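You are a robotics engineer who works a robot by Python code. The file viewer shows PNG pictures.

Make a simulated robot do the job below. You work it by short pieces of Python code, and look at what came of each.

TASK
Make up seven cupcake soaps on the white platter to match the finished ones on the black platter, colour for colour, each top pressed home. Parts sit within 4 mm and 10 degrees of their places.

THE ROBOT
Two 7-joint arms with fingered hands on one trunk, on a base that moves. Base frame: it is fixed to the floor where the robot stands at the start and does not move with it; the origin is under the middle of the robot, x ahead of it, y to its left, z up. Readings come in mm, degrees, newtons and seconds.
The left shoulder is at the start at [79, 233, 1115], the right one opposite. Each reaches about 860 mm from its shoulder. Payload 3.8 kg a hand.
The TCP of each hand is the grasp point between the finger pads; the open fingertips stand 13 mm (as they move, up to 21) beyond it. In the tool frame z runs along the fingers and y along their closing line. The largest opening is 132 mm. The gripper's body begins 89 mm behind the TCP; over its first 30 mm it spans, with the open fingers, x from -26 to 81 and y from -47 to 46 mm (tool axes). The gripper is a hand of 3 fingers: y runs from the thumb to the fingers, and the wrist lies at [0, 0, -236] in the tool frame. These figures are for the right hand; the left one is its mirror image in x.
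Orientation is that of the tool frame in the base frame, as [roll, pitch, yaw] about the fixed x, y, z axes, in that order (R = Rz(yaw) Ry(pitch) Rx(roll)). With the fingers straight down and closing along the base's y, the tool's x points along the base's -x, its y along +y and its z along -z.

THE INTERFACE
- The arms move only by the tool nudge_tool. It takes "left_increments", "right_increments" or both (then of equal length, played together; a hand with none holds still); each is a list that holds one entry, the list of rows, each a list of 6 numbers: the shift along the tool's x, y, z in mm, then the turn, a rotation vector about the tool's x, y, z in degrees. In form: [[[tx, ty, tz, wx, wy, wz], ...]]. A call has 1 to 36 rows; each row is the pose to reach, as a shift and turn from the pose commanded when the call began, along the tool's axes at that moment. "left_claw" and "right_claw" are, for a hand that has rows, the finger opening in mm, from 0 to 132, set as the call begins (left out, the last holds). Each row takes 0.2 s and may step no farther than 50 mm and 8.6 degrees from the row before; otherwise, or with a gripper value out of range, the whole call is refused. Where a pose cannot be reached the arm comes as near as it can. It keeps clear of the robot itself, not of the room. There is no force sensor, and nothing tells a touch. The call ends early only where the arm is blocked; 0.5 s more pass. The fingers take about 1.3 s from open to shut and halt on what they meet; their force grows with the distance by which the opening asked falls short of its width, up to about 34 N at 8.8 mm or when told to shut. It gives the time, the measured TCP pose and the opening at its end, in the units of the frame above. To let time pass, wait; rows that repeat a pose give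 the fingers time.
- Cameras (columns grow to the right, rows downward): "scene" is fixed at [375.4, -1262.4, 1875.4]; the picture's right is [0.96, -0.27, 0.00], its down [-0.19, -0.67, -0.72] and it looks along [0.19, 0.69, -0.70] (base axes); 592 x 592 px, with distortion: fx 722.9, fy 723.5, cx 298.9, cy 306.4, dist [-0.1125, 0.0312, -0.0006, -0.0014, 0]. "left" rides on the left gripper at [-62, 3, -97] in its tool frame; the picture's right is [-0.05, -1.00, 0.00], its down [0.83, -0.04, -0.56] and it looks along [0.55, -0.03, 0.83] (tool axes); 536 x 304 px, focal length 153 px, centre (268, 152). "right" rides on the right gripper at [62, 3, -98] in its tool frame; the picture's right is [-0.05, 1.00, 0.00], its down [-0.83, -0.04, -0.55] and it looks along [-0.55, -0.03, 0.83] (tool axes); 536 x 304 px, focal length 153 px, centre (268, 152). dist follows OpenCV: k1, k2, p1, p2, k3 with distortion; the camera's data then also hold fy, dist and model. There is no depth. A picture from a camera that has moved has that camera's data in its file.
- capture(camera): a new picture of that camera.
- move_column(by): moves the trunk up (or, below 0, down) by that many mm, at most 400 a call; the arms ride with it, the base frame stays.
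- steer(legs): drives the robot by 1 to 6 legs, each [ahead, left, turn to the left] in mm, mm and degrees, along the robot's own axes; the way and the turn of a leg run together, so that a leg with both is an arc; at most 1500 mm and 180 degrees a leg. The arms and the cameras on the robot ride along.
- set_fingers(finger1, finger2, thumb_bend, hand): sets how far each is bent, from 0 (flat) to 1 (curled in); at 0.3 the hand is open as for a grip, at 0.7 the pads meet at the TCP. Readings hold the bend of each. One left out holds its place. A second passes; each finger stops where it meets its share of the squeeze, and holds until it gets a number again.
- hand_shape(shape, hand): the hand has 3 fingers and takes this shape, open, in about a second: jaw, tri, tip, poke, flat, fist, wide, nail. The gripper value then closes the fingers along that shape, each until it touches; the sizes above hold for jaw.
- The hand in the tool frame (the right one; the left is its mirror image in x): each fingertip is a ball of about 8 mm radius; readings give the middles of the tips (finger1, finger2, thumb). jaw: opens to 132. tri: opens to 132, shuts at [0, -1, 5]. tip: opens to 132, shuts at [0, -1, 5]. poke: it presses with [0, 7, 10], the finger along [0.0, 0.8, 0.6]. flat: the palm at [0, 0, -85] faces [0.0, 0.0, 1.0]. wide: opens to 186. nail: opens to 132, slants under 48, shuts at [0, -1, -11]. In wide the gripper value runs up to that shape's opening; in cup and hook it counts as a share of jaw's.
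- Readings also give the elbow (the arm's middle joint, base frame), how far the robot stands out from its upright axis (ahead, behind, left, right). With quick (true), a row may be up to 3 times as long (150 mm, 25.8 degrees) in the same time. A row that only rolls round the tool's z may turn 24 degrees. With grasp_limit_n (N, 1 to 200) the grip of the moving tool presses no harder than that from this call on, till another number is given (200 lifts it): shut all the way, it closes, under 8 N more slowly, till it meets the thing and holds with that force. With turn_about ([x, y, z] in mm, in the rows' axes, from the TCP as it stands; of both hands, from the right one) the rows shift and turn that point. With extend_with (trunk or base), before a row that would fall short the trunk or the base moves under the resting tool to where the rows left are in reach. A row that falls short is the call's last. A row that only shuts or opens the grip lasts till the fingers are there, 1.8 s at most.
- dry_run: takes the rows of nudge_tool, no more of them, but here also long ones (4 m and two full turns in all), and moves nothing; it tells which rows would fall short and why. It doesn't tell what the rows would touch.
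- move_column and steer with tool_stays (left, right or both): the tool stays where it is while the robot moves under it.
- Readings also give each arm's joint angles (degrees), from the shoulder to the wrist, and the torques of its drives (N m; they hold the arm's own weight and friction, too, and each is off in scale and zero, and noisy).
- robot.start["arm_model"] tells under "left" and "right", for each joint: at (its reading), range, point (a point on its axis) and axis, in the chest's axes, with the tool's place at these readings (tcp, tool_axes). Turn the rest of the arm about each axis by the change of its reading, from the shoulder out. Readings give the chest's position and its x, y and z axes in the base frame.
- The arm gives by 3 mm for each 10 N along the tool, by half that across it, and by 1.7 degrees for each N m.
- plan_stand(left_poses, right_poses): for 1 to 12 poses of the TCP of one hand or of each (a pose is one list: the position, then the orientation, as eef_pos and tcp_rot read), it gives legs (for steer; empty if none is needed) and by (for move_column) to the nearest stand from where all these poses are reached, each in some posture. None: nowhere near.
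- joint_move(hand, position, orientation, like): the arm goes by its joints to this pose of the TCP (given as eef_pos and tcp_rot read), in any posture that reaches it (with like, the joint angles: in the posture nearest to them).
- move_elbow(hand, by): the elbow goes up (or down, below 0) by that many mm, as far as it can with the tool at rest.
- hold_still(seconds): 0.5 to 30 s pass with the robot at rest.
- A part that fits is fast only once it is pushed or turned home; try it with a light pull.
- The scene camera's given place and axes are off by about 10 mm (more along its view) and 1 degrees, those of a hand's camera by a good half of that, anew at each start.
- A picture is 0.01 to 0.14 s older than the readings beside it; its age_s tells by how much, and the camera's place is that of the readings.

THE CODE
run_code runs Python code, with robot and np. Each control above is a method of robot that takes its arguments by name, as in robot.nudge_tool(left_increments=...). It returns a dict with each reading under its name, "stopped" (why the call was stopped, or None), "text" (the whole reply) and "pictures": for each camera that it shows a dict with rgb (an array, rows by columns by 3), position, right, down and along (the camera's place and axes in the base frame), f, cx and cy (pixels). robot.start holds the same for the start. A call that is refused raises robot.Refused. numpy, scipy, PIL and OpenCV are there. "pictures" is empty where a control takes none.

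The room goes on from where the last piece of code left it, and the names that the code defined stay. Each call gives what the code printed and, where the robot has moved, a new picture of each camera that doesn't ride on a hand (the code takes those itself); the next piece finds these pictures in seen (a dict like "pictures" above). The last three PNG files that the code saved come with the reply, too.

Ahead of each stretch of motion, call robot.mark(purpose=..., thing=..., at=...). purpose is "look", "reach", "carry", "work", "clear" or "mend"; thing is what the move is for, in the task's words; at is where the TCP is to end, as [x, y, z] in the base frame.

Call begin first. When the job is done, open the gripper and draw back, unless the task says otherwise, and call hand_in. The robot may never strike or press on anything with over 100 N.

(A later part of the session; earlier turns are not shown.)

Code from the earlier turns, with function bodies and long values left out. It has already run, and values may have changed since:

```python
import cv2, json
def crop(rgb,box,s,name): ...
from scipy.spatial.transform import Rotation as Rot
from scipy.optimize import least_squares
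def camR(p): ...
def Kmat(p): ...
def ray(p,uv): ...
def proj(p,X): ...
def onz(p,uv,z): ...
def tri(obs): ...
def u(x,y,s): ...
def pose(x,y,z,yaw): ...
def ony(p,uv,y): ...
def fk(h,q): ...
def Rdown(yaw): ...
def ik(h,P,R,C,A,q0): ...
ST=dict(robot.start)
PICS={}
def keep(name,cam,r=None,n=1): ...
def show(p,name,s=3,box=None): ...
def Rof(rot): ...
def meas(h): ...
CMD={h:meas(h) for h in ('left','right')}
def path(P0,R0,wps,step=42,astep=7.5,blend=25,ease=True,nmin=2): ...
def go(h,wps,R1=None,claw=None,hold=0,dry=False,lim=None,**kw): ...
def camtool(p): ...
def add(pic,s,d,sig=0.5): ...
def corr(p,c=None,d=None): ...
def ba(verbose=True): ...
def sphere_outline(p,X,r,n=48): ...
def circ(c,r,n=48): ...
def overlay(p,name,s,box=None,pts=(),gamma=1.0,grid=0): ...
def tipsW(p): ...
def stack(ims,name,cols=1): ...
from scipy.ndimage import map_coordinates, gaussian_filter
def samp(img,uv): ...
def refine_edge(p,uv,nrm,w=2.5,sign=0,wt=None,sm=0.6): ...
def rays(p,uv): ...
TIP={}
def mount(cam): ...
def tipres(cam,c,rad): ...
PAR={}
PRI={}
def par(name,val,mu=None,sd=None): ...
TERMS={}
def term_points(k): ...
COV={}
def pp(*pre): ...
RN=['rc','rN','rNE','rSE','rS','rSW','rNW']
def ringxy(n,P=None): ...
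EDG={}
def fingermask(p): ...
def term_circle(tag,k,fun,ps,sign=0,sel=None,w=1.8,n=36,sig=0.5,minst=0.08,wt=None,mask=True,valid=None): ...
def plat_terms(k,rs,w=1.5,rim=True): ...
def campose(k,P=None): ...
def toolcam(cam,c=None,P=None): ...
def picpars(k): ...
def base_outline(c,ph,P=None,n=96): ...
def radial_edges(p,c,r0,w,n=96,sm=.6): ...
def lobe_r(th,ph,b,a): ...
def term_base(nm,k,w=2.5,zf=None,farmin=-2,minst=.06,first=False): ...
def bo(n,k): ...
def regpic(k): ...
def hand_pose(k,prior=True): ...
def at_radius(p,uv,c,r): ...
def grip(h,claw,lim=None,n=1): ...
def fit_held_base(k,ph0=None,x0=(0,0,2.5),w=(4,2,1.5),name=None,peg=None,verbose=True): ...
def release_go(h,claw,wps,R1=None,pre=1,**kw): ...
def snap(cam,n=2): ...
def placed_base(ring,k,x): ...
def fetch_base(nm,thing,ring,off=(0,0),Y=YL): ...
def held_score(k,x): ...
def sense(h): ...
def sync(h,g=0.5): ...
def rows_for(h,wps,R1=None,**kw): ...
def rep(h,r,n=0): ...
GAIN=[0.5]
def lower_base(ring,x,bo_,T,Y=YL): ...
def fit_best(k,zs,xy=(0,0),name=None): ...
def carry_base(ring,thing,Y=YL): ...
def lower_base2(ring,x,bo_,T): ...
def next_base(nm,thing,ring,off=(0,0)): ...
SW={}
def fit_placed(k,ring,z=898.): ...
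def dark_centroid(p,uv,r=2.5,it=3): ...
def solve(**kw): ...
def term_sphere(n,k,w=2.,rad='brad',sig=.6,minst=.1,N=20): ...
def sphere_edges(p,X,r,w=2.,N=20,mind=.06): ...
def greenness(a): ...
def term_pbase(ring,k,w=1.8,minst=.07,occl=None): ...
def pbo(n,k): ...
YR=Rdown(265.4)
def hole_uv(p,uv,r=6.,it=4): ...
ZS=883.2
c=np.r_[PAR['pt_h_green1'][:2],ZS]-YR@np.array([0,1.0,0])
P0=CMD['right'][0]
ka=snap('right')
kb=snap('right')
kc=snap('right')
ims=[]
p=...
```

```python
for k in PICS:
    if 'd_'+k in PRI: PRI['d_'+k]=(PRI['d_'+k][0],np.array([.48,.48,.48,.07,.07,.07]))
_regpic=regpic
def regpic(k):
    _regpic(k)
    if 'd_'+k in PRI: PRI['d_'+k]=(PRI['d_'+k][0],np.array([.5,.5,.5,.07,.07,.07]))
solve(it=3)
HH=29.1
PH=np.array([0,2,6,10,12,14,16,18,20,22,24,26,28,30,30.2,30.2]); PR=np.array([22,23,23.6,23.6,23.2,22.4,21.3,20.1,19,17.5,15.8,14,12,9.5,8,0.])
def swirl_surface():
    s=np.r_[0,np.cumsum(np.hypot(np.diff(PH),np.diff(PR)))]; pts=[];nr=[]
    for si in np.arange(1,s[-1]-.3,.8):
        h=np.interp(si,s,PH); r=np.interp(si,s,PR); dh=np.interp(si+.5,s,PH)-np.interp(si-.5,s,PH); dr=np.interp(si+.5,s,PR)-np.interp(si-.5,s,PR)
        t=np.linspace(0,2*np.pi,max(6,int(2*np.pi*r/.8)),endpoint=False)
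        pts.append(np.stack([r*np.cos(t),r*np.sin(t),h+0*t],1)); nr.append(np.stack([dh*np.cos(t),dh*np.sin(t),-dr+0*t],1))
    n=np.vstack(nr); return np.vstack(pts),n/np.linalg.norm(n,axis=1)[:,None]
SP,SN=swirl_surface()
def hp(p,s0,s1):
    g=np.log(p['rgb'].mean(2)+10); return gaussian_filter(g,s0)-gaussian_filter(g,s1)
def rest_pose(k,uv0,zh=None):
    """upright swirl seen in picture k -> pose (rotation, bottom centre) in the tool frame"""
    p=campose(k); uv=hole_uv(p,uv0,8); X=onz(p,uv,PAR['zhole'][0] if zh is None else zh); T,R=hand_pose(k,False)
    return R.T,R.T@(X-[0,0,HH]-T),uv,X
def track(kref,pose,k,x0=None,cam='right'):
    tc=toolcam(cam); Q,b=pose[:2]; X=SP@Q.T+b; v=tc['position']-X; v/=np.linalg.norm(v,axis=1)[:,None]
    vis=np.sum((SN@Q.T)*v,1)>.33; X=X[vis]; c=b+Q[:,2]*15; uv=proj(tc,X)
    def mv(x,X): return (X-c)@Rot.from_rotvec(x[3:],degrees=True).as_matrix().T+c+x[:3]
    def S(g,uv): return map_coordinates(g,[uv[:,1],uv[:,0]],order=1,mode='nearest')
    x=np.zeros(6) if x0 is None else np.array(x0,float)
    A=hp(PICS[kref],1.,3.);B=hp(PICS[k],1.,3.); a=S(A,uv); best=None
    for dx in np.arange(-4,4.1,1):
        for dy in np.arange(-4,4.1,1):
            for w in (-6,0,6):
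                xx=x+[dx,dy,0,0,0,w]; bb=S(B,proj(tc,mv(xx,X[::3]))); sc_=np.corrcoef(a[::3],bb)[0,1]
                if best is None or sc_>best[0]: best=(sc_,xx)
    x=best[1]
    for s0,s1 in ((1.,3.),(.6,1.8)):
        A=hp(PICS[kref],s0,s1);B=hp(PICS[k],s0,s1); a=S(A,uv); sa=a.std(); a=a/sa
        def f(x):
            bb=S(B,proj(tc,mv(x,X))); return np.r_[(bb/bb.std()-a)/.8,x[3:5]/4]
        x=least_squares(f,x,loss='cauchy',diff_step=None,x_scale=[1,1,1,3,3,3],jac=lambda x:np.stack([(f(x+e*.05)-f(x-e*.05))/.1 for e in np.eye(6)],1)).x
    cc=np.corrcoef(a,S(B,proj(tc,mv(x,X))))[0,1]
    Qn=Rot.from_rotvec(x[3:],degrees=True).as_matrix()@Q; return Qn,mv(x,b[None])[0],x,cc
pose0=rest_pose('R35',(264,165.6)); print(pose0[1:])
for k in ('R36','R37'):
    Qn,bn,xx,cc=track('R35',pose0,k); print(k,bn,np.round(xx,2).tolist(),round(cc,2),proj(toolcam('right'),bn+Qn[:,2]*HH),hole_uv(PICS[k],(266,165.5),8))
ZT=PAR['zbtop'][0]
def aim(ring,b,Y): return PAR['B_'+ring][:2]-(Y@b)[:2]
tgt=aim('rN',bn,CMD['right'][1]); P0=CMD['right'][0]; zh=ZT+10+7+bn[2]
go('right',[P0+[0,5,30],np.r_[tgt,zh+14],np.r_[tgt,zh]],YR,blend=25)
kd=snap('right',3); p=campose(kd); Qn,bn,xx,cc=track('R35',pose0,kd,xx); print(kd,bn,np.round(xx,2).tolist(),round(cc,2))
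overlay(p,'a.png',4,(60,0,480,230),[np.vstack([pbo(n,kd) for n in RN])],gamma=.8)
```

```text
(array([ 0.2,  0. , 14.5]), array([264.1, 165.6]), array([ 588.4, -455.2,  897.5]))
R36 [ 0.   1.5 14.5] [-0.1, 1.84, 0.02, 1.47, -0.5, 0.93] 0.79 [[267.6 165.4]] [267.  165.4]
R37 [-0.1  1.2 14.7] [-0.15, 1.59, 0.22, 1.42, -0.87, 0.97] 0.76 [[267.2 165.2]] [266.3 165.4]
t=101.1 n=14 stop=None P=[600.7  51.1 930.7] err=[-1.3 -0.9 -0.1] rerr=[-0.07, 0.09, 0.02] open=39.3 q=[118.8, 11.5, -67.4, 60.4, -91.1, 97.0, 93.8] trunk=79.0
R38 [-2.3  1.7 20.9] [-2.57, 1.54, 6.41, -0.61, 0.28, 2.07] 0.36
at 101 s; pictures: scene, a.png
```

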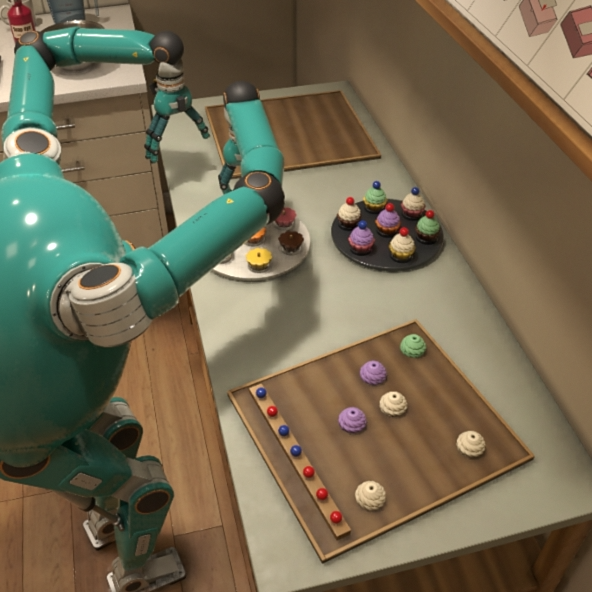

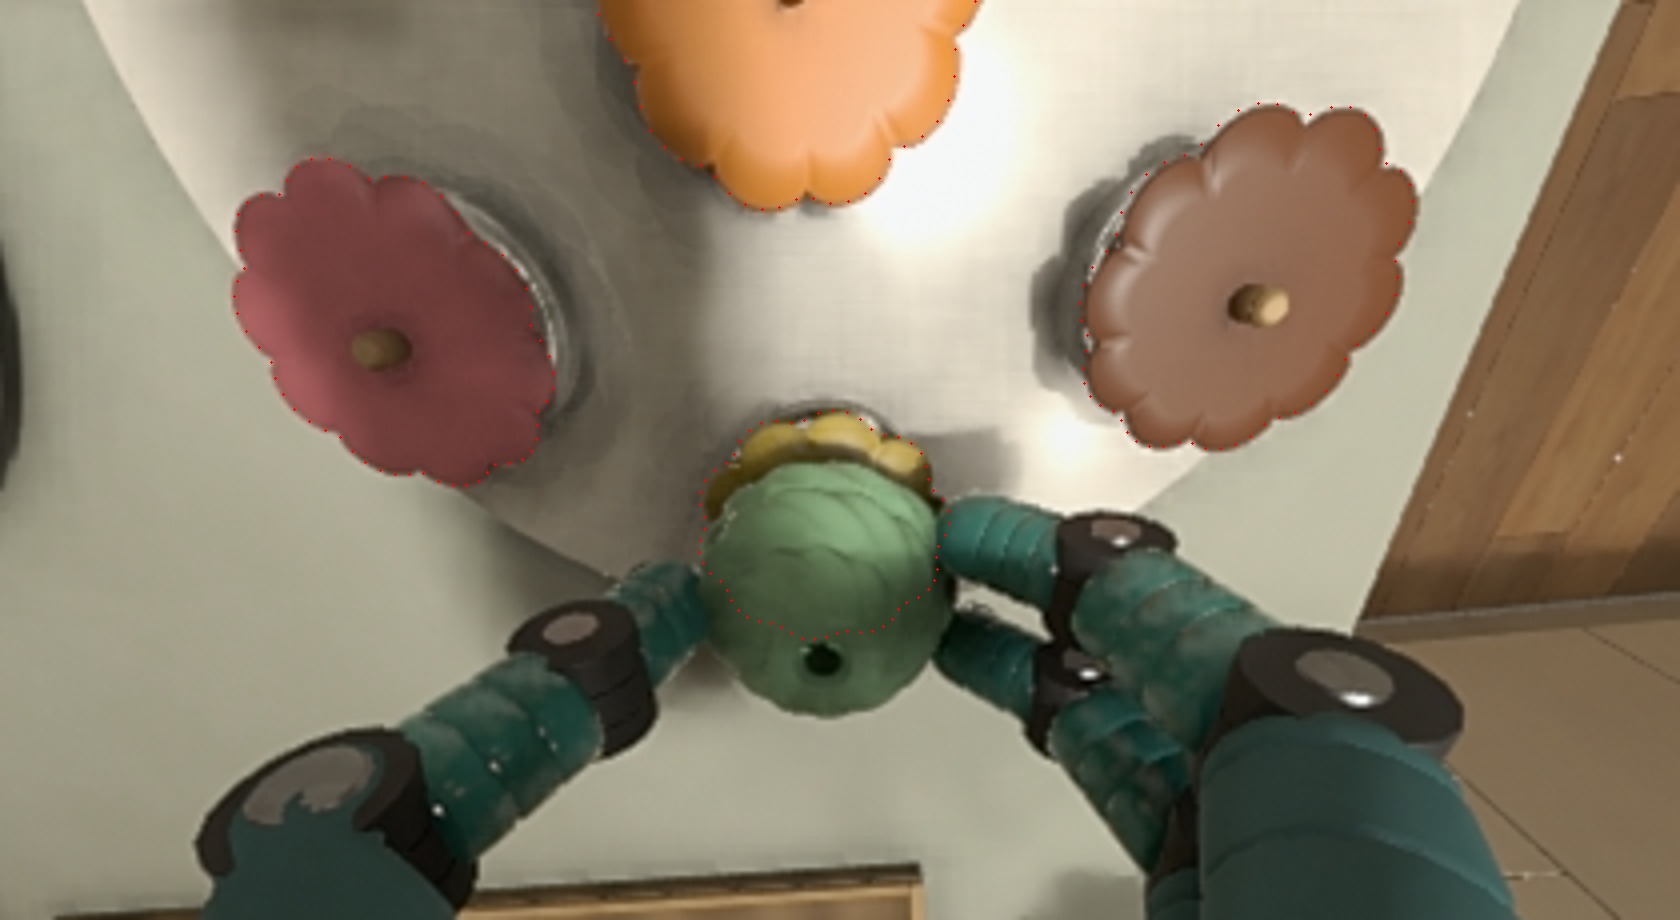

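```python
tt=np.linspace(0,2*np.pi,180,endpoint=False)
hs=np.r_[np.arange(0,30.1,1.)]; SIL=np.vstack([np.stack([r*np.cos(tt),r*np.sin(tt),h+0*tt],1) for h,r in zip(hs,np.interp(hs,PH[:-2],PR[:-2]))])
phi=np.linspace(0,2*np.pi,72,endpoint=False); NPHI=np.stack([np.cos(phi),np.sin(phi)],1)
def sil_model(cam,Q,b):
    uv=proj(cam,SIL@Q.T+b); d=uv@NPHI.T; i=d.argmax(0); return uv[i],d.max(0)
def sil_edges(p,uv,w):
    a=gaussian_filter(p['rgb'],(.6,.6,0))+15; l=np.log(a); m=l.mean(2,keepdims=True); img=(l-m)*3+m*.8
    t=np.arange(-w,w+.01,.1); out=[];st=[]
    for q,n in zip(uv,NPHI):
        g=np.linalg.norm(samp(img,q+np.outer(t+.6,n))-samp(img,q+np.outer(t-.6,n)),axis=1); i=np.argmax(g)
        ww=np.maximum(g-.75*g[i],0)*(np.abs(t-t[i])<1.2); out.append(q+n*(ww@t)/max(ww.sum(),1e-9)); st.append(g[i] if 0<i<len(t)-1 else 0)
    return np.array(out),np.array(st)
def hole_fit(p,uv0):
    g=gaussian_filter(np.log(p['rgb'].mean(2)+10),2.2)-gaussian_filter(np.log(p['rgb'].mean(2)+10),5); x0,y0=np.round(uv0).astype(int); R=9
    s=g[y0-R:y0+R+1,x0-R:x0+R+1]; j,i=np.unravel_index(s.argmin(),s.shape); return hole_uv(p,(x0-R+i,y0-R+j),7.5)
def swirl_ref(k):
    p=campose(k); T,R=hand_pose(k,False); uv=hole_fit(p,proj(p,np.r_[T[:2],PAR['zhole'][0]])[0]); Q,b,uv,X=rest_pose(k,uv)
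    tc=toolcam('right'); m,h=sil_model(tc,Q,b); e,st=sil_edges(p,m,2.5); r=np.sum(e*NPHI,1)-h; r[st<.05]=np.median(r)
    return dict(Q=Q,b=b,res=r,X=X,k=k)
def swirl_fit(k,ref,x0=None,name=None):
    p=PICS[k]; tc=toolcam('right'); Q,b=ref['Q'],ref['b']; c=b+Q[:,2]*9
    def pose(x):
        Rx=Rot.from_rotvec([x[3],x[4],0],degrees=True).as_matrix(); return Rx@Q,Rx@(b-c)+c+x[:3]
    x=np.zeros(5) if x0 is None else np.array(x0,float)
    Qn,bn=pose(x); hu=hole_fit(p,proj(tc,bn+Qn[:,2]*HH)[0])
    x=least_squares(lambda x:np.r_[(proj(tc,pose(x)[1]+pose(x)[0][:,2]*HH)[0]-hu)/.3,x[:2]/3,x[2]/.5,x[3:]/.7],x).x
    for w in (3.5,2,1.5):
        m,h=sil_model(tc,*pose(x)); e,st=sil_edges(p,m+NPHI*ref['res'][:,None],w); ok=st>.05; o=np.sum(e*NPHI,1)-ref['res']
        def f(x):
            Qn,bn=pose(x); return np.r_[(o-sil_model(tc,Qn,bn)[1])[ok]/.6,(proj(tc,bn+Qn[:,2]*HH)[0]-hu)/.25,x[2]/1.5,x[3:]/3]
        s=least_squares(f,x,loss='soft_l1',jac=lambda x:np.stack([(f(x+d*.1)-f(x-d*.1))/.2 for d in np.eye(5)],1)); x=s.x
    Qn,bn=pose(x)
    print('swirl',k,'bottom(tool)',bn,'x',np.round(x,1),'rms',np.median(np.abs(s.fun[:-5]*.6)).round(2),'n',ok.sum())
    if name: overlay(p,name,8,(205,95,335,195),[sil_model(tc,Qn,bn)[0],e[ok],hu],gamma=.7)
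    return Qn,bn,x
def locate(k,target=None,skip=(),full=False):
    """refine the camera pose of picture k from the seated bases"""
    occ=np.zeros((304,536),np.uint8); cv2.circle(occ,(267,147),35,1,-1); occ=occ>0
    for w in (2.8,1.6):
        for n in RN:
            if n not in skip: term_pbase(n,k,w,occl=occ)
        plat_terms(k,[])
        solve(it=3,free=['d_'+k]+[n for n in PAR if n.startswith('bias_'+k+'r')])
    print('locate',k,np.round(PAR['d_'+k]-PRI['d_'+k][0],2).tolist(),{t[2:-len(k)-1]:(len(EDG[(k,t[:-len(k)-1])]),round(float(np.sqrt(np.mean(f(PAR)**2))),2)) for t,(ps,f) in TERMS.items() if t.startswith('B_') and t.endswith('_'+k)})
ref=swirl_ref('R35'); print(ref['b'],ref['res'].mean(),ref['res'].std())
for k in ('R36','R37'): swirl_fit(k,ref)
Qn,bn,xs=swirl_fit('R38',ref,name='a.png')
locate('R38'); solve(it=2); pp('cal_right','zbtop','zhole')
T,R=hand_pose('R38',False); print(T,CMD['right'][0],'hole-peg',T+R@bn-np.r_[PAR['B_rN'][:2],PAR['zbtop'][0]])
```

```text
[ 0.2  0.  14.5] -0.24447894803446435 0.7367261167651685
swirl R36 bottom(tool) [ 0.   2.1 14.6] x [-0.1  2.   0.1 -0.6 -0.5] rms 0.21 n 68
swirl R37 bottom(tool) [ 0.1  2.  15.2] x [-0.2  1.8  0.7 -1.2  0.5] rms 0.19 n 66
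swirl R38 bottom(tool) [ 0.1  1.8 14.5] x [ 0.1  1.5  0.  -2.  -1.4] rms 0.3 n 63
locate R38 [-0.46, -0.51, 0.62, -0.01, -0.07, 0.03] {'rc': (47, 0.65), 'rN': (36, 0.77), 'rNE': (58, 0.42), 'rNW': (57, 0.29)}
cal_right [1.37, -1.21, 7.6, -0.57, 0.02, 0.33] +- [0.28, 0.35, 0.54, 0.07, 0.05, 0.05]
zbtop [899.18] +- [0.56]
zhole [897.39] +- [0.61]
[600.9  50.9 930.2] [601.3  51.6 930.8] hole-peg [-1.3 -1.4 16.5]
at 101 s; pictures: a.png
```

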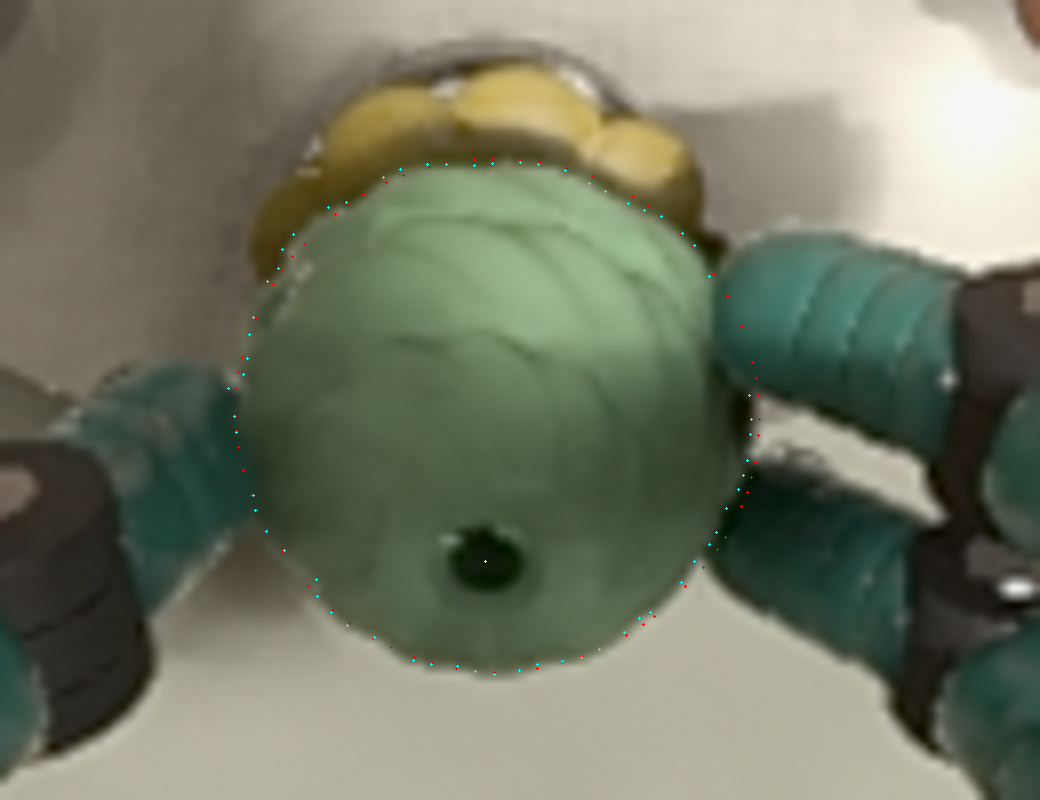

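```python
GAIN[0]=0.25
def peg_off(k,ring,ref,xs,skip=(),name=None):
    Qn,bn,xs=swirl_fit(k,ref,xs,name); locate(k,skip=skip); T,R=hand_pose(k,False)
    off=T+R@bn-np.r_[PAR['B_'+ring][:2],PAR['zbtop'][0]]; print('hole-peg',off,'T-CMD',T-CMD['right'][0]); return off,xs,T
off=T+R@bn-np.r_[PAR['B_rN'][:2],PAR['zbtop'][0]]
go('right',[CMD['right'][0]+[-off[0]*.9,-off[1]*.9,-(off[2]-11.8)]],nmin=2)
k=snap('right',3); off,xs,T=peg_off(k,'rN',ref,xs,name='a.png'); tq0=np.array(ST['right_joint torques']); print(tq0)
```

```text
t=101.8 n=2 stop=None P=[602.8  52.  926. ] err=[ 0.4 -0.9 -0.1] rerr=[-0.01, -0.05, -0.11] open=39.6 q=[118.5, 11.3, -67.7, 59.9, -91.4, 96.5, 93.4] trunk=79.0
swirl R39 bottom(tool) [-0.1  1.7 14.7] x [-0.1  1.4  0.2 -1.8 -1.7] rms 0.27 n 63
locate R39 [-0.04, -0.85, 0.84, -0.0, -0.1, 0.05] {'rc': (43, 0.59), 'rN': (36, 0.58), 'rNE': (58, 0.37), 'rNW': (57, 0.34)}
hole-peg [ 0.6 -0.4 10.9] T-CMD [ 0.1 -0.9 -1.3]
[17.4  4.8  5.8  0.2 -0.1 -0.1  0. ]
at 102 s; pictures: scene, a.png
```

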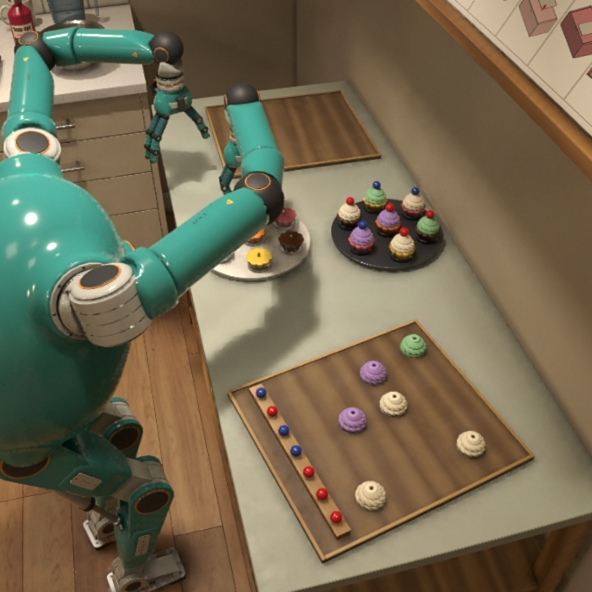

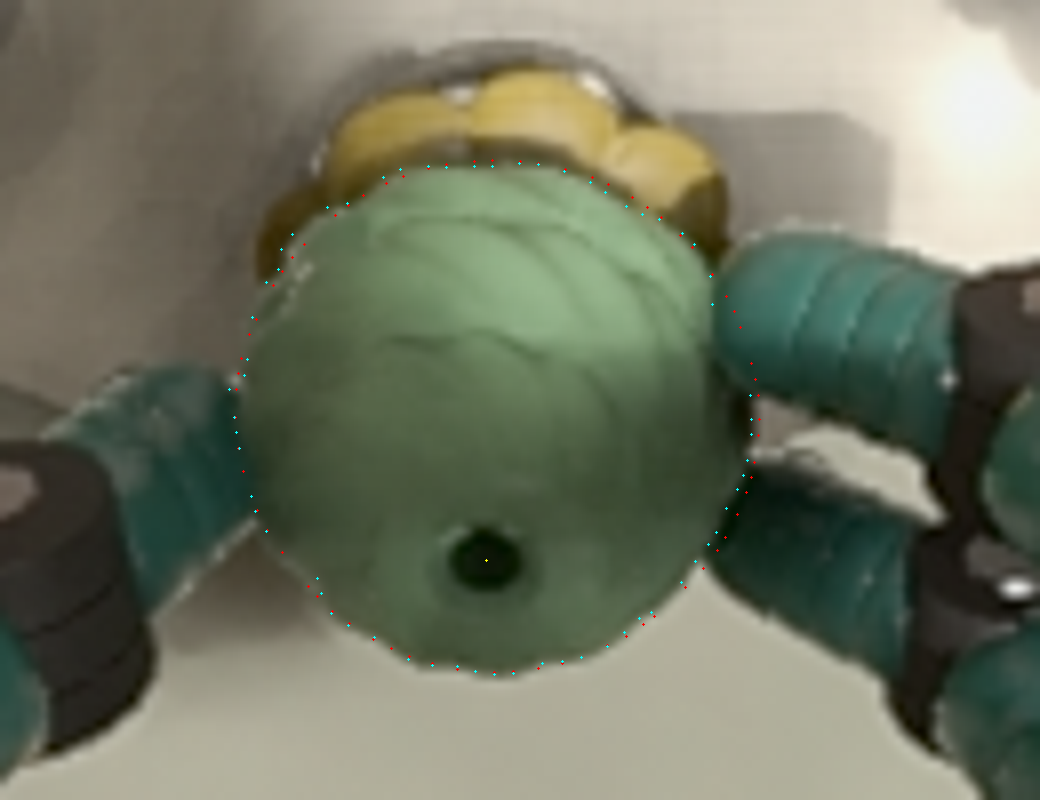

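```python
def force(h,tq0,q=None):
    q=np.array(ST[h+'_joint angles']); A=np.array(ST['chest axes']).T; J=[]
    p0=fk(h,q)[0]
    for i in range(7):
        qq=q.copy(); qq[i]+=.01; J.append(A@(fk(h,qq)[0]-p0)/np.radians(.01)/1000)
    return np.linalg.lstsq(np.array(J),-(np.array(ST[h+'_joint torques'])-tq0),rcond=None)[0]
robot.mark(purpose='work',thing='green top',at=list(CMD['right'][0]+[0,0,-16]))
GAIN[0]=0
go('right',[CMD['right'][0]+[-.3,.2,-11.3]],nmin=3,ease=False)
k=snap('right',3); off,xs,T=peg_off(k,'rN',ref,xs,name='a.png'); print('F',force('right',tq0),ST['right_joint torques'],ST['right_fingertips'])
```

```text
t=102.8 n=3 stop=None P=[601.4  54.  915.4] err=[-0.9  1.1  0.6] rerr=[0.07, -0.0, 0.05] open=39.2 q=[117.6, 11.0, -68.2, 60.0, -91.9, 95.6, 93.5] trunk=79.0
swirl R40 bottom(tool) [-0.2  1.6 14.8] x [-0.4  1.3  0.4 -1.7 -0.3] rms 0.31 n 62
locate R40 [-0.93, -1.5, 0.09, -0.02, -0.06, 0.05] {'rc': (37, 0.58), 'rN': (35, 0.76), 'rNE': (58, 0.35), 'rNW': (56, 0.31)}
hole-peg [0.1 0.6 0.4] T-CMD [-0.2 -0.2 -0.3]
F [-0.3 -0.5  1.1] [17.1, 4.56, 5.4, 0.02, -0.12, -0.14, -0.01] [[11.7, 27.9, 5.1], [-12.3, 26.9, 4.6], [0.2, -28.1, 3.8]]
at 103 s; pictures: scene, a.png
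```

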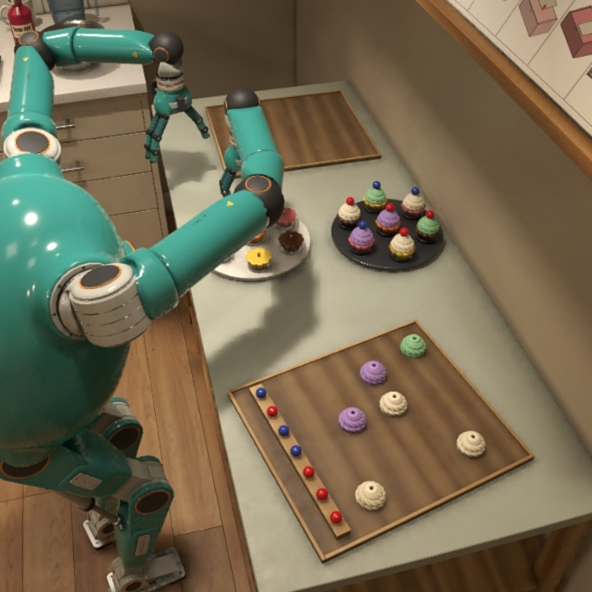

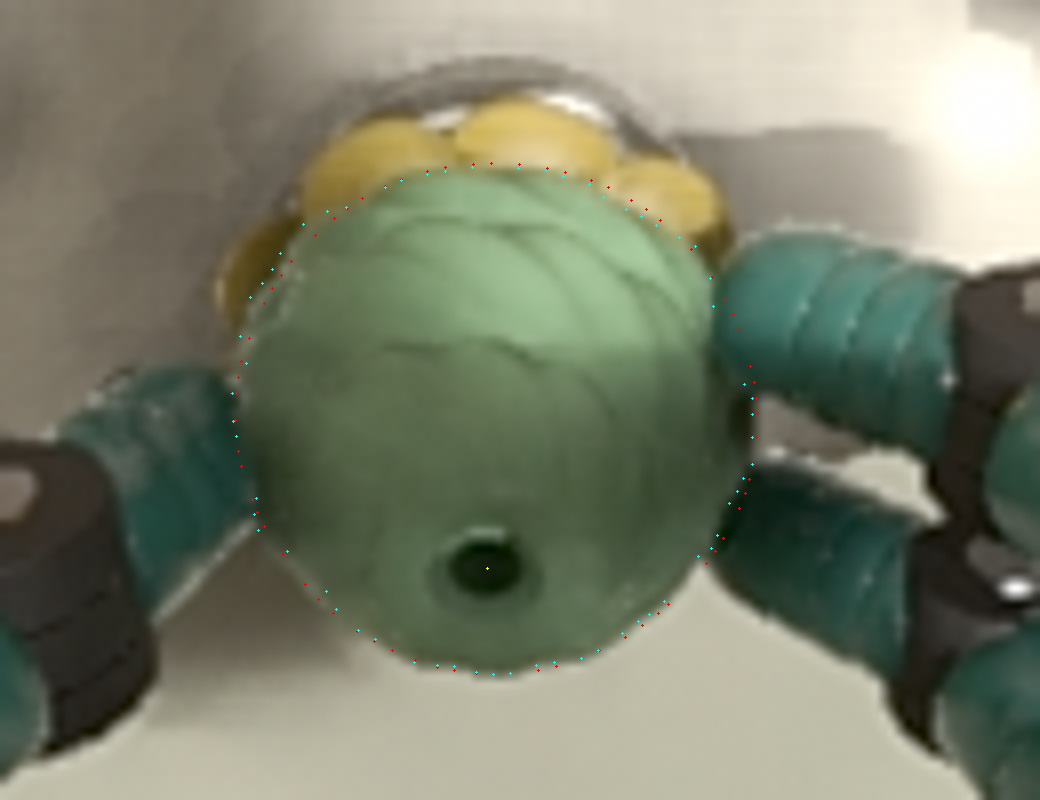

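```python
go('right',[CMD['right'][0]+[0,0,-6.5]],nmin=3,ease=False,claw=0,lim=28)
k=snap('right',3); off,xs,T=peg_off(k,'rN',ref,xs,name='a.png'); print('F',force('right',tq0),ST['right_joint torques'],ST['right_fingertips'])
```

```text
t=103.6 n=3 stop=None P=[601.3  52.9 913.3] err=[-1.   0.1  5.1] rerr=[0.13, 0.12, 0.11] open=38.4 q=[117.4, 10.9, -68.3, 60.0, -92.0, 95.4, 93.4] trunk=79.0
swirl R41 bottom(tool) [ 0.4  1.4 14.4] x [-0.2  1.3 -0.  -0.5  2.3] rms 0.41 n 64
locate R41 [-0.42, -0.22, 0.32, 0.01, -0.06, -0.02] {'rc': (39, 0.64), 'rN': (36, 0.69), 'rNE': (58, 0.36), 'rNW': (58, 0.4)}
hole-peg [-0.2  0.3 -0.7] T-CMD [-0.7  0.   4.7]
F [-1.8 -0.4 10. ] [12.54, 4.41, 3.46, -0.34, -0.44, -0.23, -0.03] [[12.2, 26.9, 3.5], [-13.0, 26.4, 5.4], [-0.4, -27.0, 4.1]]
at 104 s; pictures: scene, a.png
```

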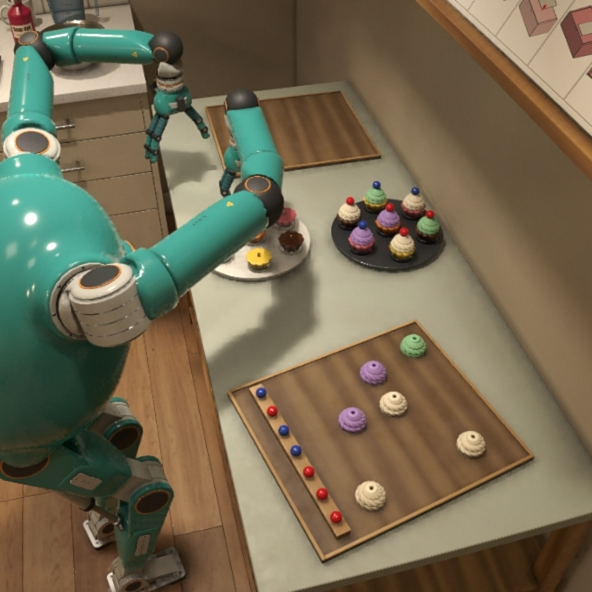

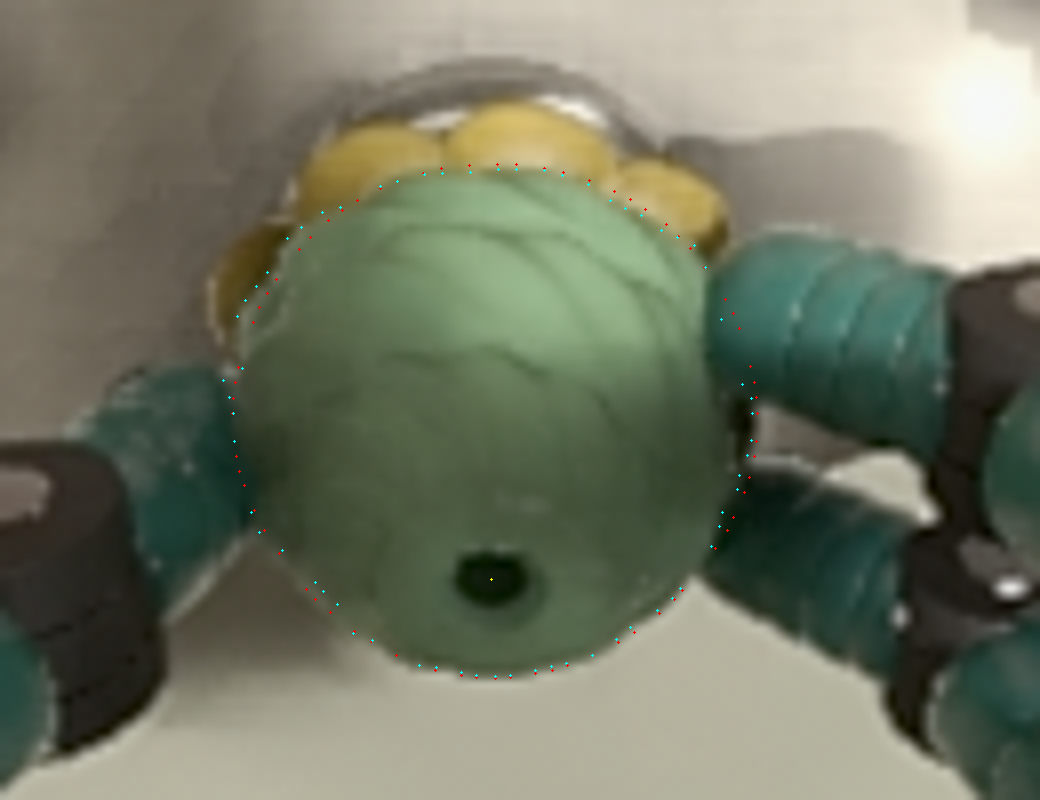

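```python
robot.mark(purpose='work',thing='green top',at=list(CMD['right'][0]+[0,0,10]))
go('right',[CMD['right'][0]+[0,0,10]],nmin=2,ease=False)
k=snap('right',3); Qn,bn,xs2=swirl_fit(k,ref,xs); locate(k,skip=('rN',)); T,R=hand_pose(k,False); print(T+R@bn-np.r_[PAR['B_rN'][:2],PAR['zbtop'][0]])
print('F',force('right',tq0))
stack([overlay(campose(kk),None,8,(215,95,325,160),[pbo('rN',kk)],gamma=.7) for kk in ('R39','R40','R41',k)],'a.png',2)
```

```text
t=104.4 n=2 stop=None P=[601.4  53.7 918.6] err=[-0.8  0.9  0.3] rerr=[-0.04, -0.11, -0.08] open=38.4 q=[118.0, 11.0, -68.1, 59.8, -91.7, 95.9, 93.5] trunk=79.0
swirl R42 bottom(tool) [ 0.3  1.2 14.2] x [ 0.   1.1 -0.2 -0.4  0.3] rms 0.4 n 61
locate R42 [-0.6, -0.94, 0.05, -0.03, -0.07, -0.0] {'rc': (40, 0.63), 'rNE': (58, 0.36), 'rNW': (56, 0.3)}
[0.2 0.3 4.6]
F [-0.2  1.1 -1.1]
at 104 s; pictures: scene, a.png
```

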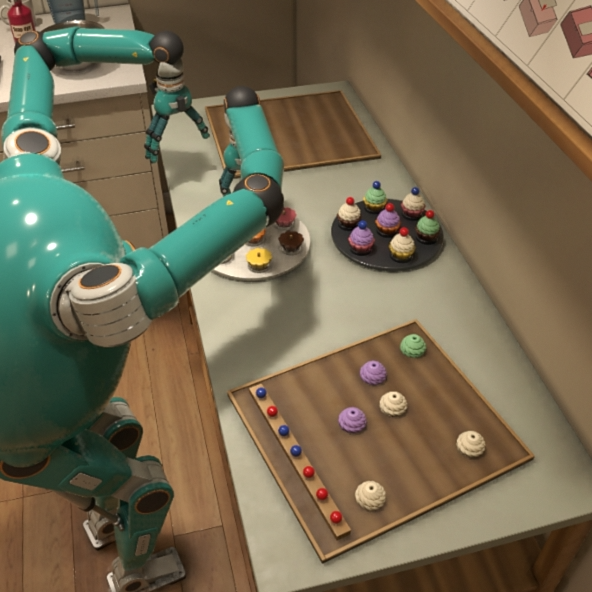

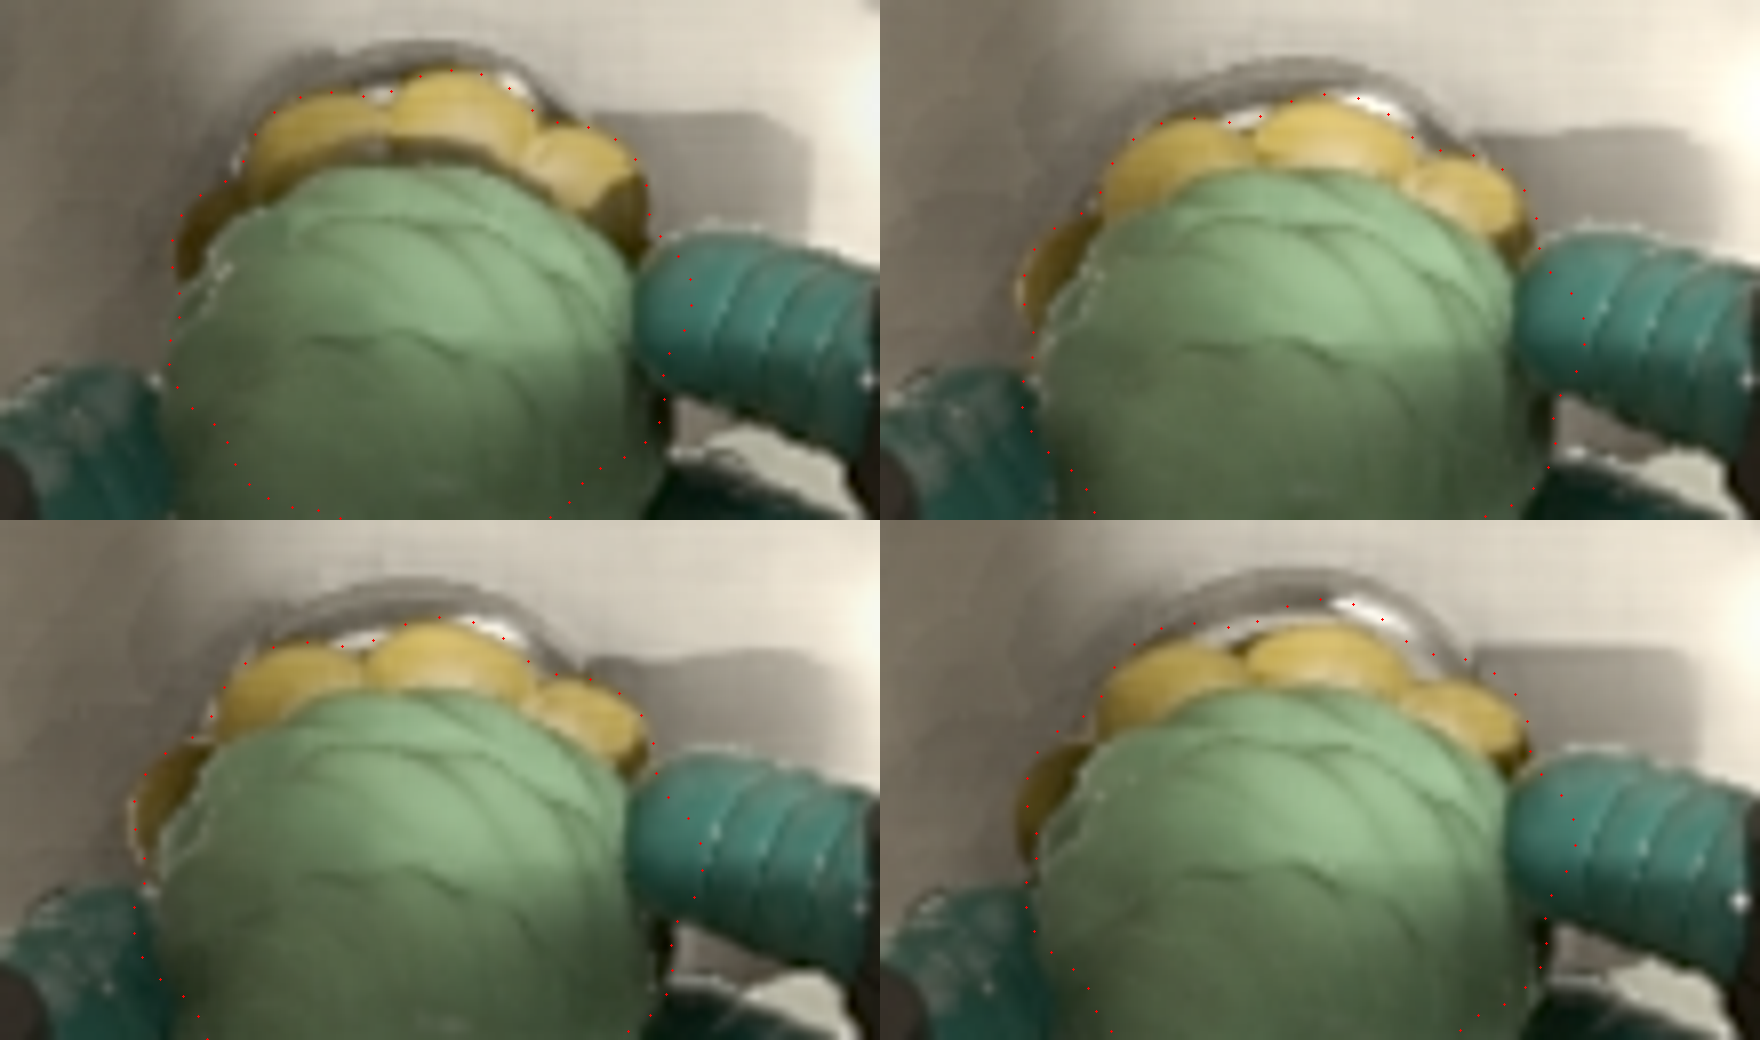

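```python
go('right',[CMD['right'][0]+[0,0,-6.2]],nmin=2,ease=False)
DONE=['rN']
def fetch_swirl(nm,thing,Y=YR):
    GAIN[0]=0.4
    c=np.r_[PAR['pt_h_'+nm][:2],ZS+.3]-Y@np.array([0,1.4,0]); P0=CMD['right'][0]
    robot.mark(purpose='reach',thing=thing,at=list(c))
    release_go('right',68,[np.r_[P0[:2],968],np.r_[c[:2],945],c],Y,blend=24)
    k=snap('right'); p=campose(k); T,R=hand_pose(k,False)
    uv=hole_fit(p,proj(p,PAR['pt_h_'+nm])[0]); X=onz(p,uv,PAR['zhole'][0]); d=np.r_[X[:2],ZS]-R@np.array([0,1.4,0])-T; print('to grasp',d,'hole vs map',X-PAR['pt_h_'+nm])
    assert np.linalg.norm(X-PAR['pt_h_'+nm])<4
    if abs(d[2])>1.4 or np.hypot(d[0],d[1])>3:
        go('right',[CMD['right'][0]+d*.9],nmin=1); k=snap('right')
    ref=swirl_ref(k); print('ref',ref['b'],round(ref['res'].mean(),2),round(ref['res'].std(),2))
    grip('right',0,9)
    k=snap('right'); Qn,bn,xs=swirl_fit(k,ref)
    assert 36<ST['right_opening']<43
    return ref,bn,xs
def carry_swirl(ring,thing,ref,bn,xs,Y=YR):
    GAIN[0]=0
    tgt=PAR['B_'+ring][:2]-(Y@bn)[:2]; P0=CMD['right'][0]; zh=PAR['zbtop'][0]+14+bn[2]
    robot.mark(purpose='carry',thing=thing,at=[tgt[0],tgt[1],914])
    go('right',[np.r_[P0[:2],945],np.r_[tgt,968],np.r_[tgt,zh]],Y,blend=24)
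    k=snap('right',3); off,xs,T=peg_off(k,ring,ref,xs,skip=[],name='a.png')
    overlay(campose(k),'b.png',3,None,[np.vstack([pbo(n,k) for n in RN]),proj(campose(k),[np.r_[PAR['B_'+n][:2],PAR['zbtop'][0]+HH] for n in DONE])],gamma=.8)
    return off,xs,T
ref,bn,xs=fetch_swirl('cream1','cream top')
off,xs,T=carry_swirl('rNE','cream top',ref,bn,xs)
```

```text
t=105.0 n=2 stop=None P=[601.   53.1 914.5] err=[-1.3  0.3  2.5] rerr=[-0.07, -0.04, -0.03] open=38.4 q=[117.5, 10.9, -68.4, 60.0, -91.9, 95.5, 93.5] trunk=79.0
t=110.3 n=19 stop=None P=[ 731.8 -542.7  884.9] err=[0.9 0.3 1.4] rerr=[-0.03, 0.12, 0.06] open=67.0 q=[82.0, 99.5, -62.4, 98.5, -79.6, 81.7, 40.4] trunk=79.0
to grasp [-0.9 -1.1 -1.7] hole vs map [ 0.1 -0.9  0. ]
t=110.9 n=1 stop=None P=[ 730.1 -542.7  882.5] err=[-0.3  1.2  0. ] rerr=[0.07, -0.1, -0.02] open=67.0 q=[81.7, 99.7, -62.5, 98.8, -79.7, 81.2, 40.5] trunk=79.0
ref [ 2.2  0.9 14.3] -0.48 0.9
t=112.6 n=0 stop=None P=[ 730.1 -542.8  882.6] err=[-0.2  0.6  0.1] rerr=[0.03, 0.04, 0.02] open=41.2 q=[81.7, 99.7, -62.5, 98.8, -79.7, 81.2, 40.5] trunk=79.0
[[12.3, 29.5, 5.0], [-11.5, 28.9, 4.9], [-0.7, -28.3, 4.1]] [0.57, 0.57, 0.58]
swirl R45 bottom(tool) [ 1.2  1.4 15. ] x [-1.1  0.7  0.7  1.2  0.8] rms 0.32 n 64
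t=116.3 n=16 stop=None P=[673.6   4.7 928.1] err=[-0.8  0.9 -0. ] rerr=[-0.21, 0.03, 0.06] open=39.4 q=[117.5, 18.8, -68.8, 57.5, -90.5, 96.4, 83.6] trunk=79.0
swirl R46 bottom(tool) [ 1.6  1.  16.2] x [-1.2  0.2  2.   1.2  4.3] rms 0.36 n 66
locate R46 [-0.19, -0.18, 0.56, 0.05, 0.05, -0.02] {'rc': (58, 0.31), 'rNE': (42, 0.59), 'rSE': (41, 0.47), 'rNW': (54, 0.32)}
hole-peg [-0.1  0.6 12.2] T-CMD [-0.5  1.1 -0.5]
at 116 s; pictures: scene, a.png, b.png
```

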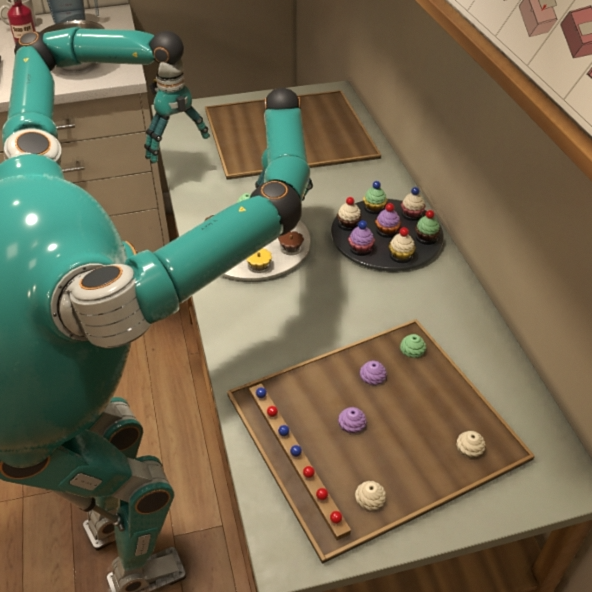

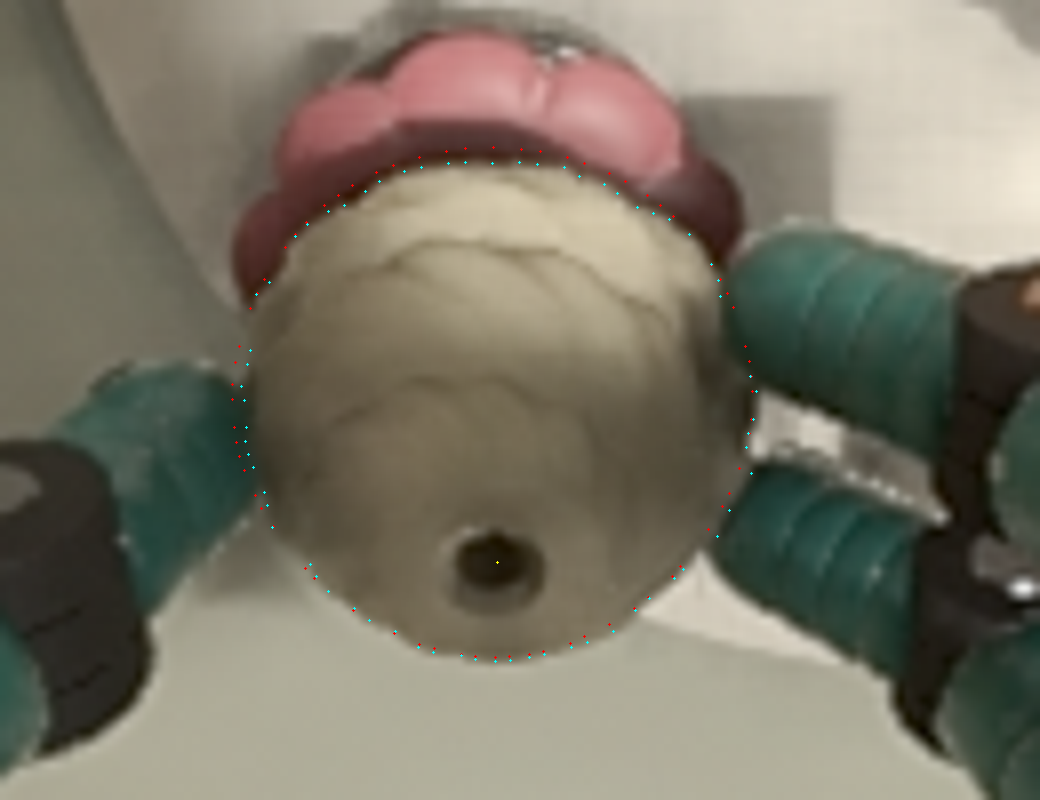

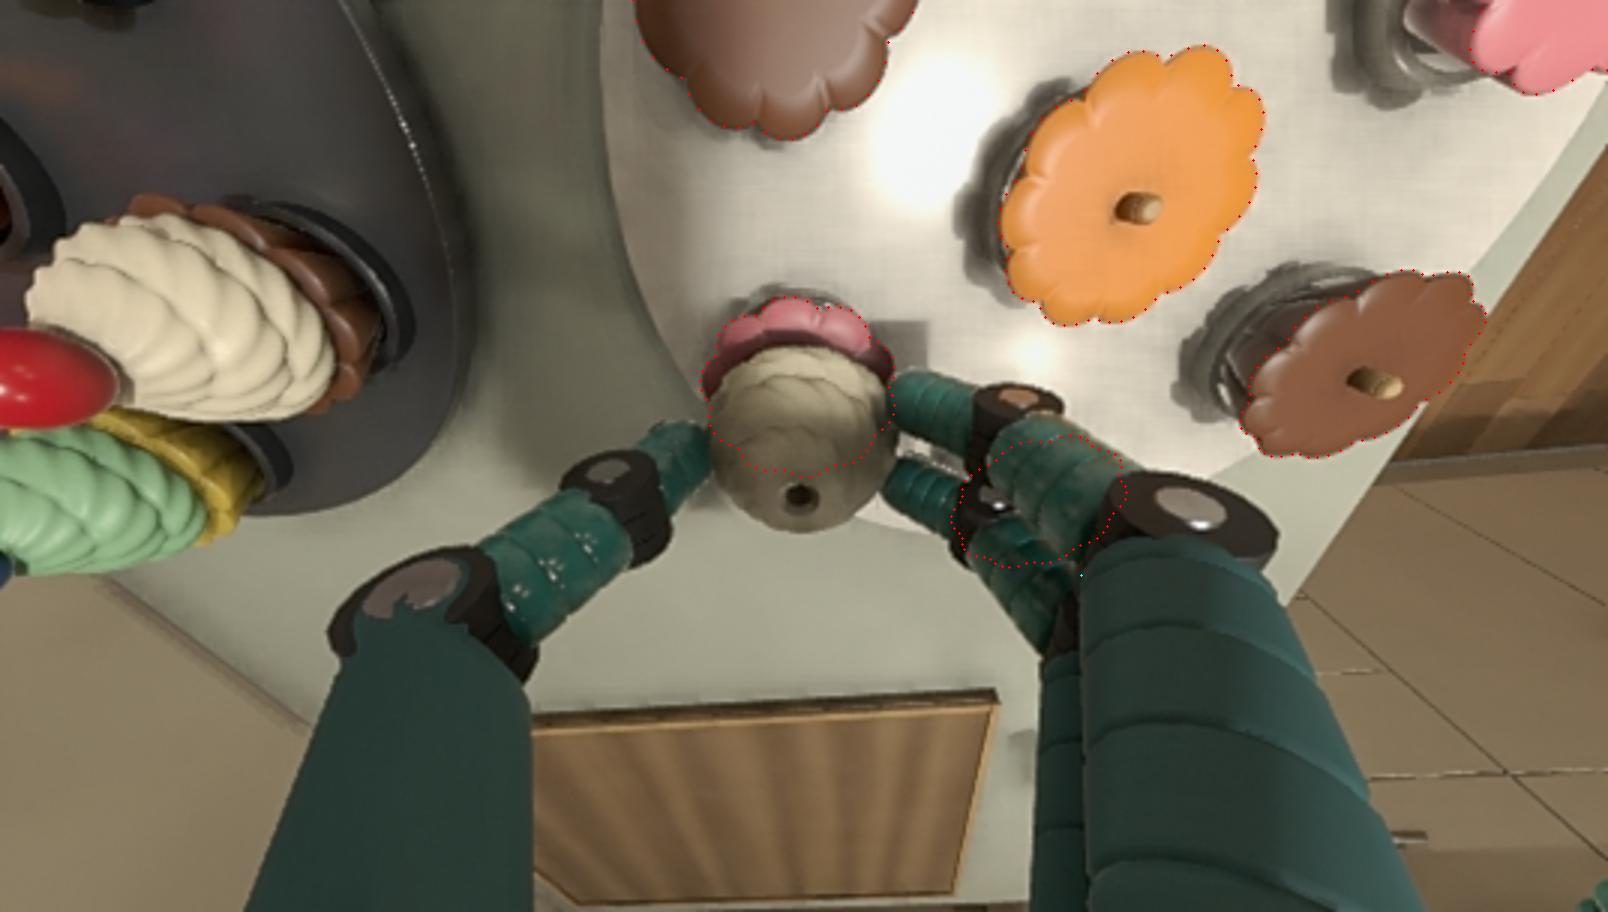

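```python
def seat_swirl(ring,thing,ref,off,xs,press=7.0):
    assert np.hypot(off[0],off[1])<4.5
    GAIN[0]=0
    robot.mark(purpose='work',thing=thing,at=list(CMD['right'][0]-off))
    if np.hypot(off[0],off[1])>2.2:
        go('right',[CMD['right'][0]+[-off[0]*.9,-off[1]*.9,-max(off[2]-12.5,0)]],nmin=1)
        k=snap('right',3); off,xs,T=peg_off(k,ring,ref,xs)
    tq=np.array(ST['right_joint torques']); P0=CMD['right'][0]; d=np.array([-off[0]*.8,-off[1]*.8,-off[2]-.3])
    z0=sense('right')[0][2]
    go('right',[P0+[d[0],d[1],-min(2.5,off[2]-10.5)],P0+d],nmin=4,ease=False,blend=1.5)
    k=snap('right',2); off2,xs2,T=peg_off(k,ring,ref,xs,name='a.png'); F=force('right',tq); print('F',F)
    assert off2[2]<3 and np.hypot(off2[0],off2[1])<2, 'not on the peg'
    go('right',[CMD['right'][0]+[0,0,-press-max(0,min(off2[2],1.5))]],nmin=3,ease=False,claw=0,lim=28)
    k=snap('right',2); off3,xs3,T=peg_off(k,ring,ref,xs2,name='a.png'); F=force('right',tq); print('F',F,'PRESSED',k)
    DONE.append(ring); return F
F=seat_swirl('rNE','cream top',ref,off,xs)
```

```text
t=117.3 n=4 stop=None P=[673.8   3.1 915.5] err=[-0.7 -0.3 -0.1] rerr=[0.12, -0.02, -0.1] open=39.4 q=[116.3, 19.1, -69.3, 58.5, -91.0, 95.4, 83.9] trunk=79.0
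swirl R47 bottom(tool) [ 0.7  0.7 17.1] x [-2.1  0.1  2.8  1.7  4.3] rms 0.33 n 60
locate R47 [-0.43, -0.29, 0.14, 0.01, 0.01, 0.04] {'rc': (58, 0.34), 'rNE': (36, 0.62), 'rSE': (40, 0.37), 'rNW': (49, 0.51)}
hole-peg [ 0.5 -0.5 -1. ] T-CMD [-0.2 -0.5 -0.4]
F [ 0.1 -1.2 -0.3]
t=118.4 n=3 stop=None P=[674.9   3.6 914.1] err=[0.4 0.3 5.5] rerr=[0.16, 0.01, 0.13] open=39.2 q=[116.0, 19.1, -69.3, 58.5, -91.1, 95.1, 83.8] trunk=79.0
swirl R48 bottom(tool) [ 0.8  1.2 15.3] x [-2.1  0.5  1.1  1.4  5. ] rms 0.49 n 58
locate R48 [0.28, -1.1, 0.06, -0.0, 0.04, -0.06] {'rc': (58, 0.3), 'rNE': (36, 0.7), 'rSE': (41, 0.52), 'rNW': (45, 0.57)}
hole-peg [ 0.4 -0.7 -1. ] T-CMD [ 0.1 -0.6  4.8]
F [ 0.3 -2.1  9.4] PRESSED R48
at 118 s; pictures: scene, a.png
```

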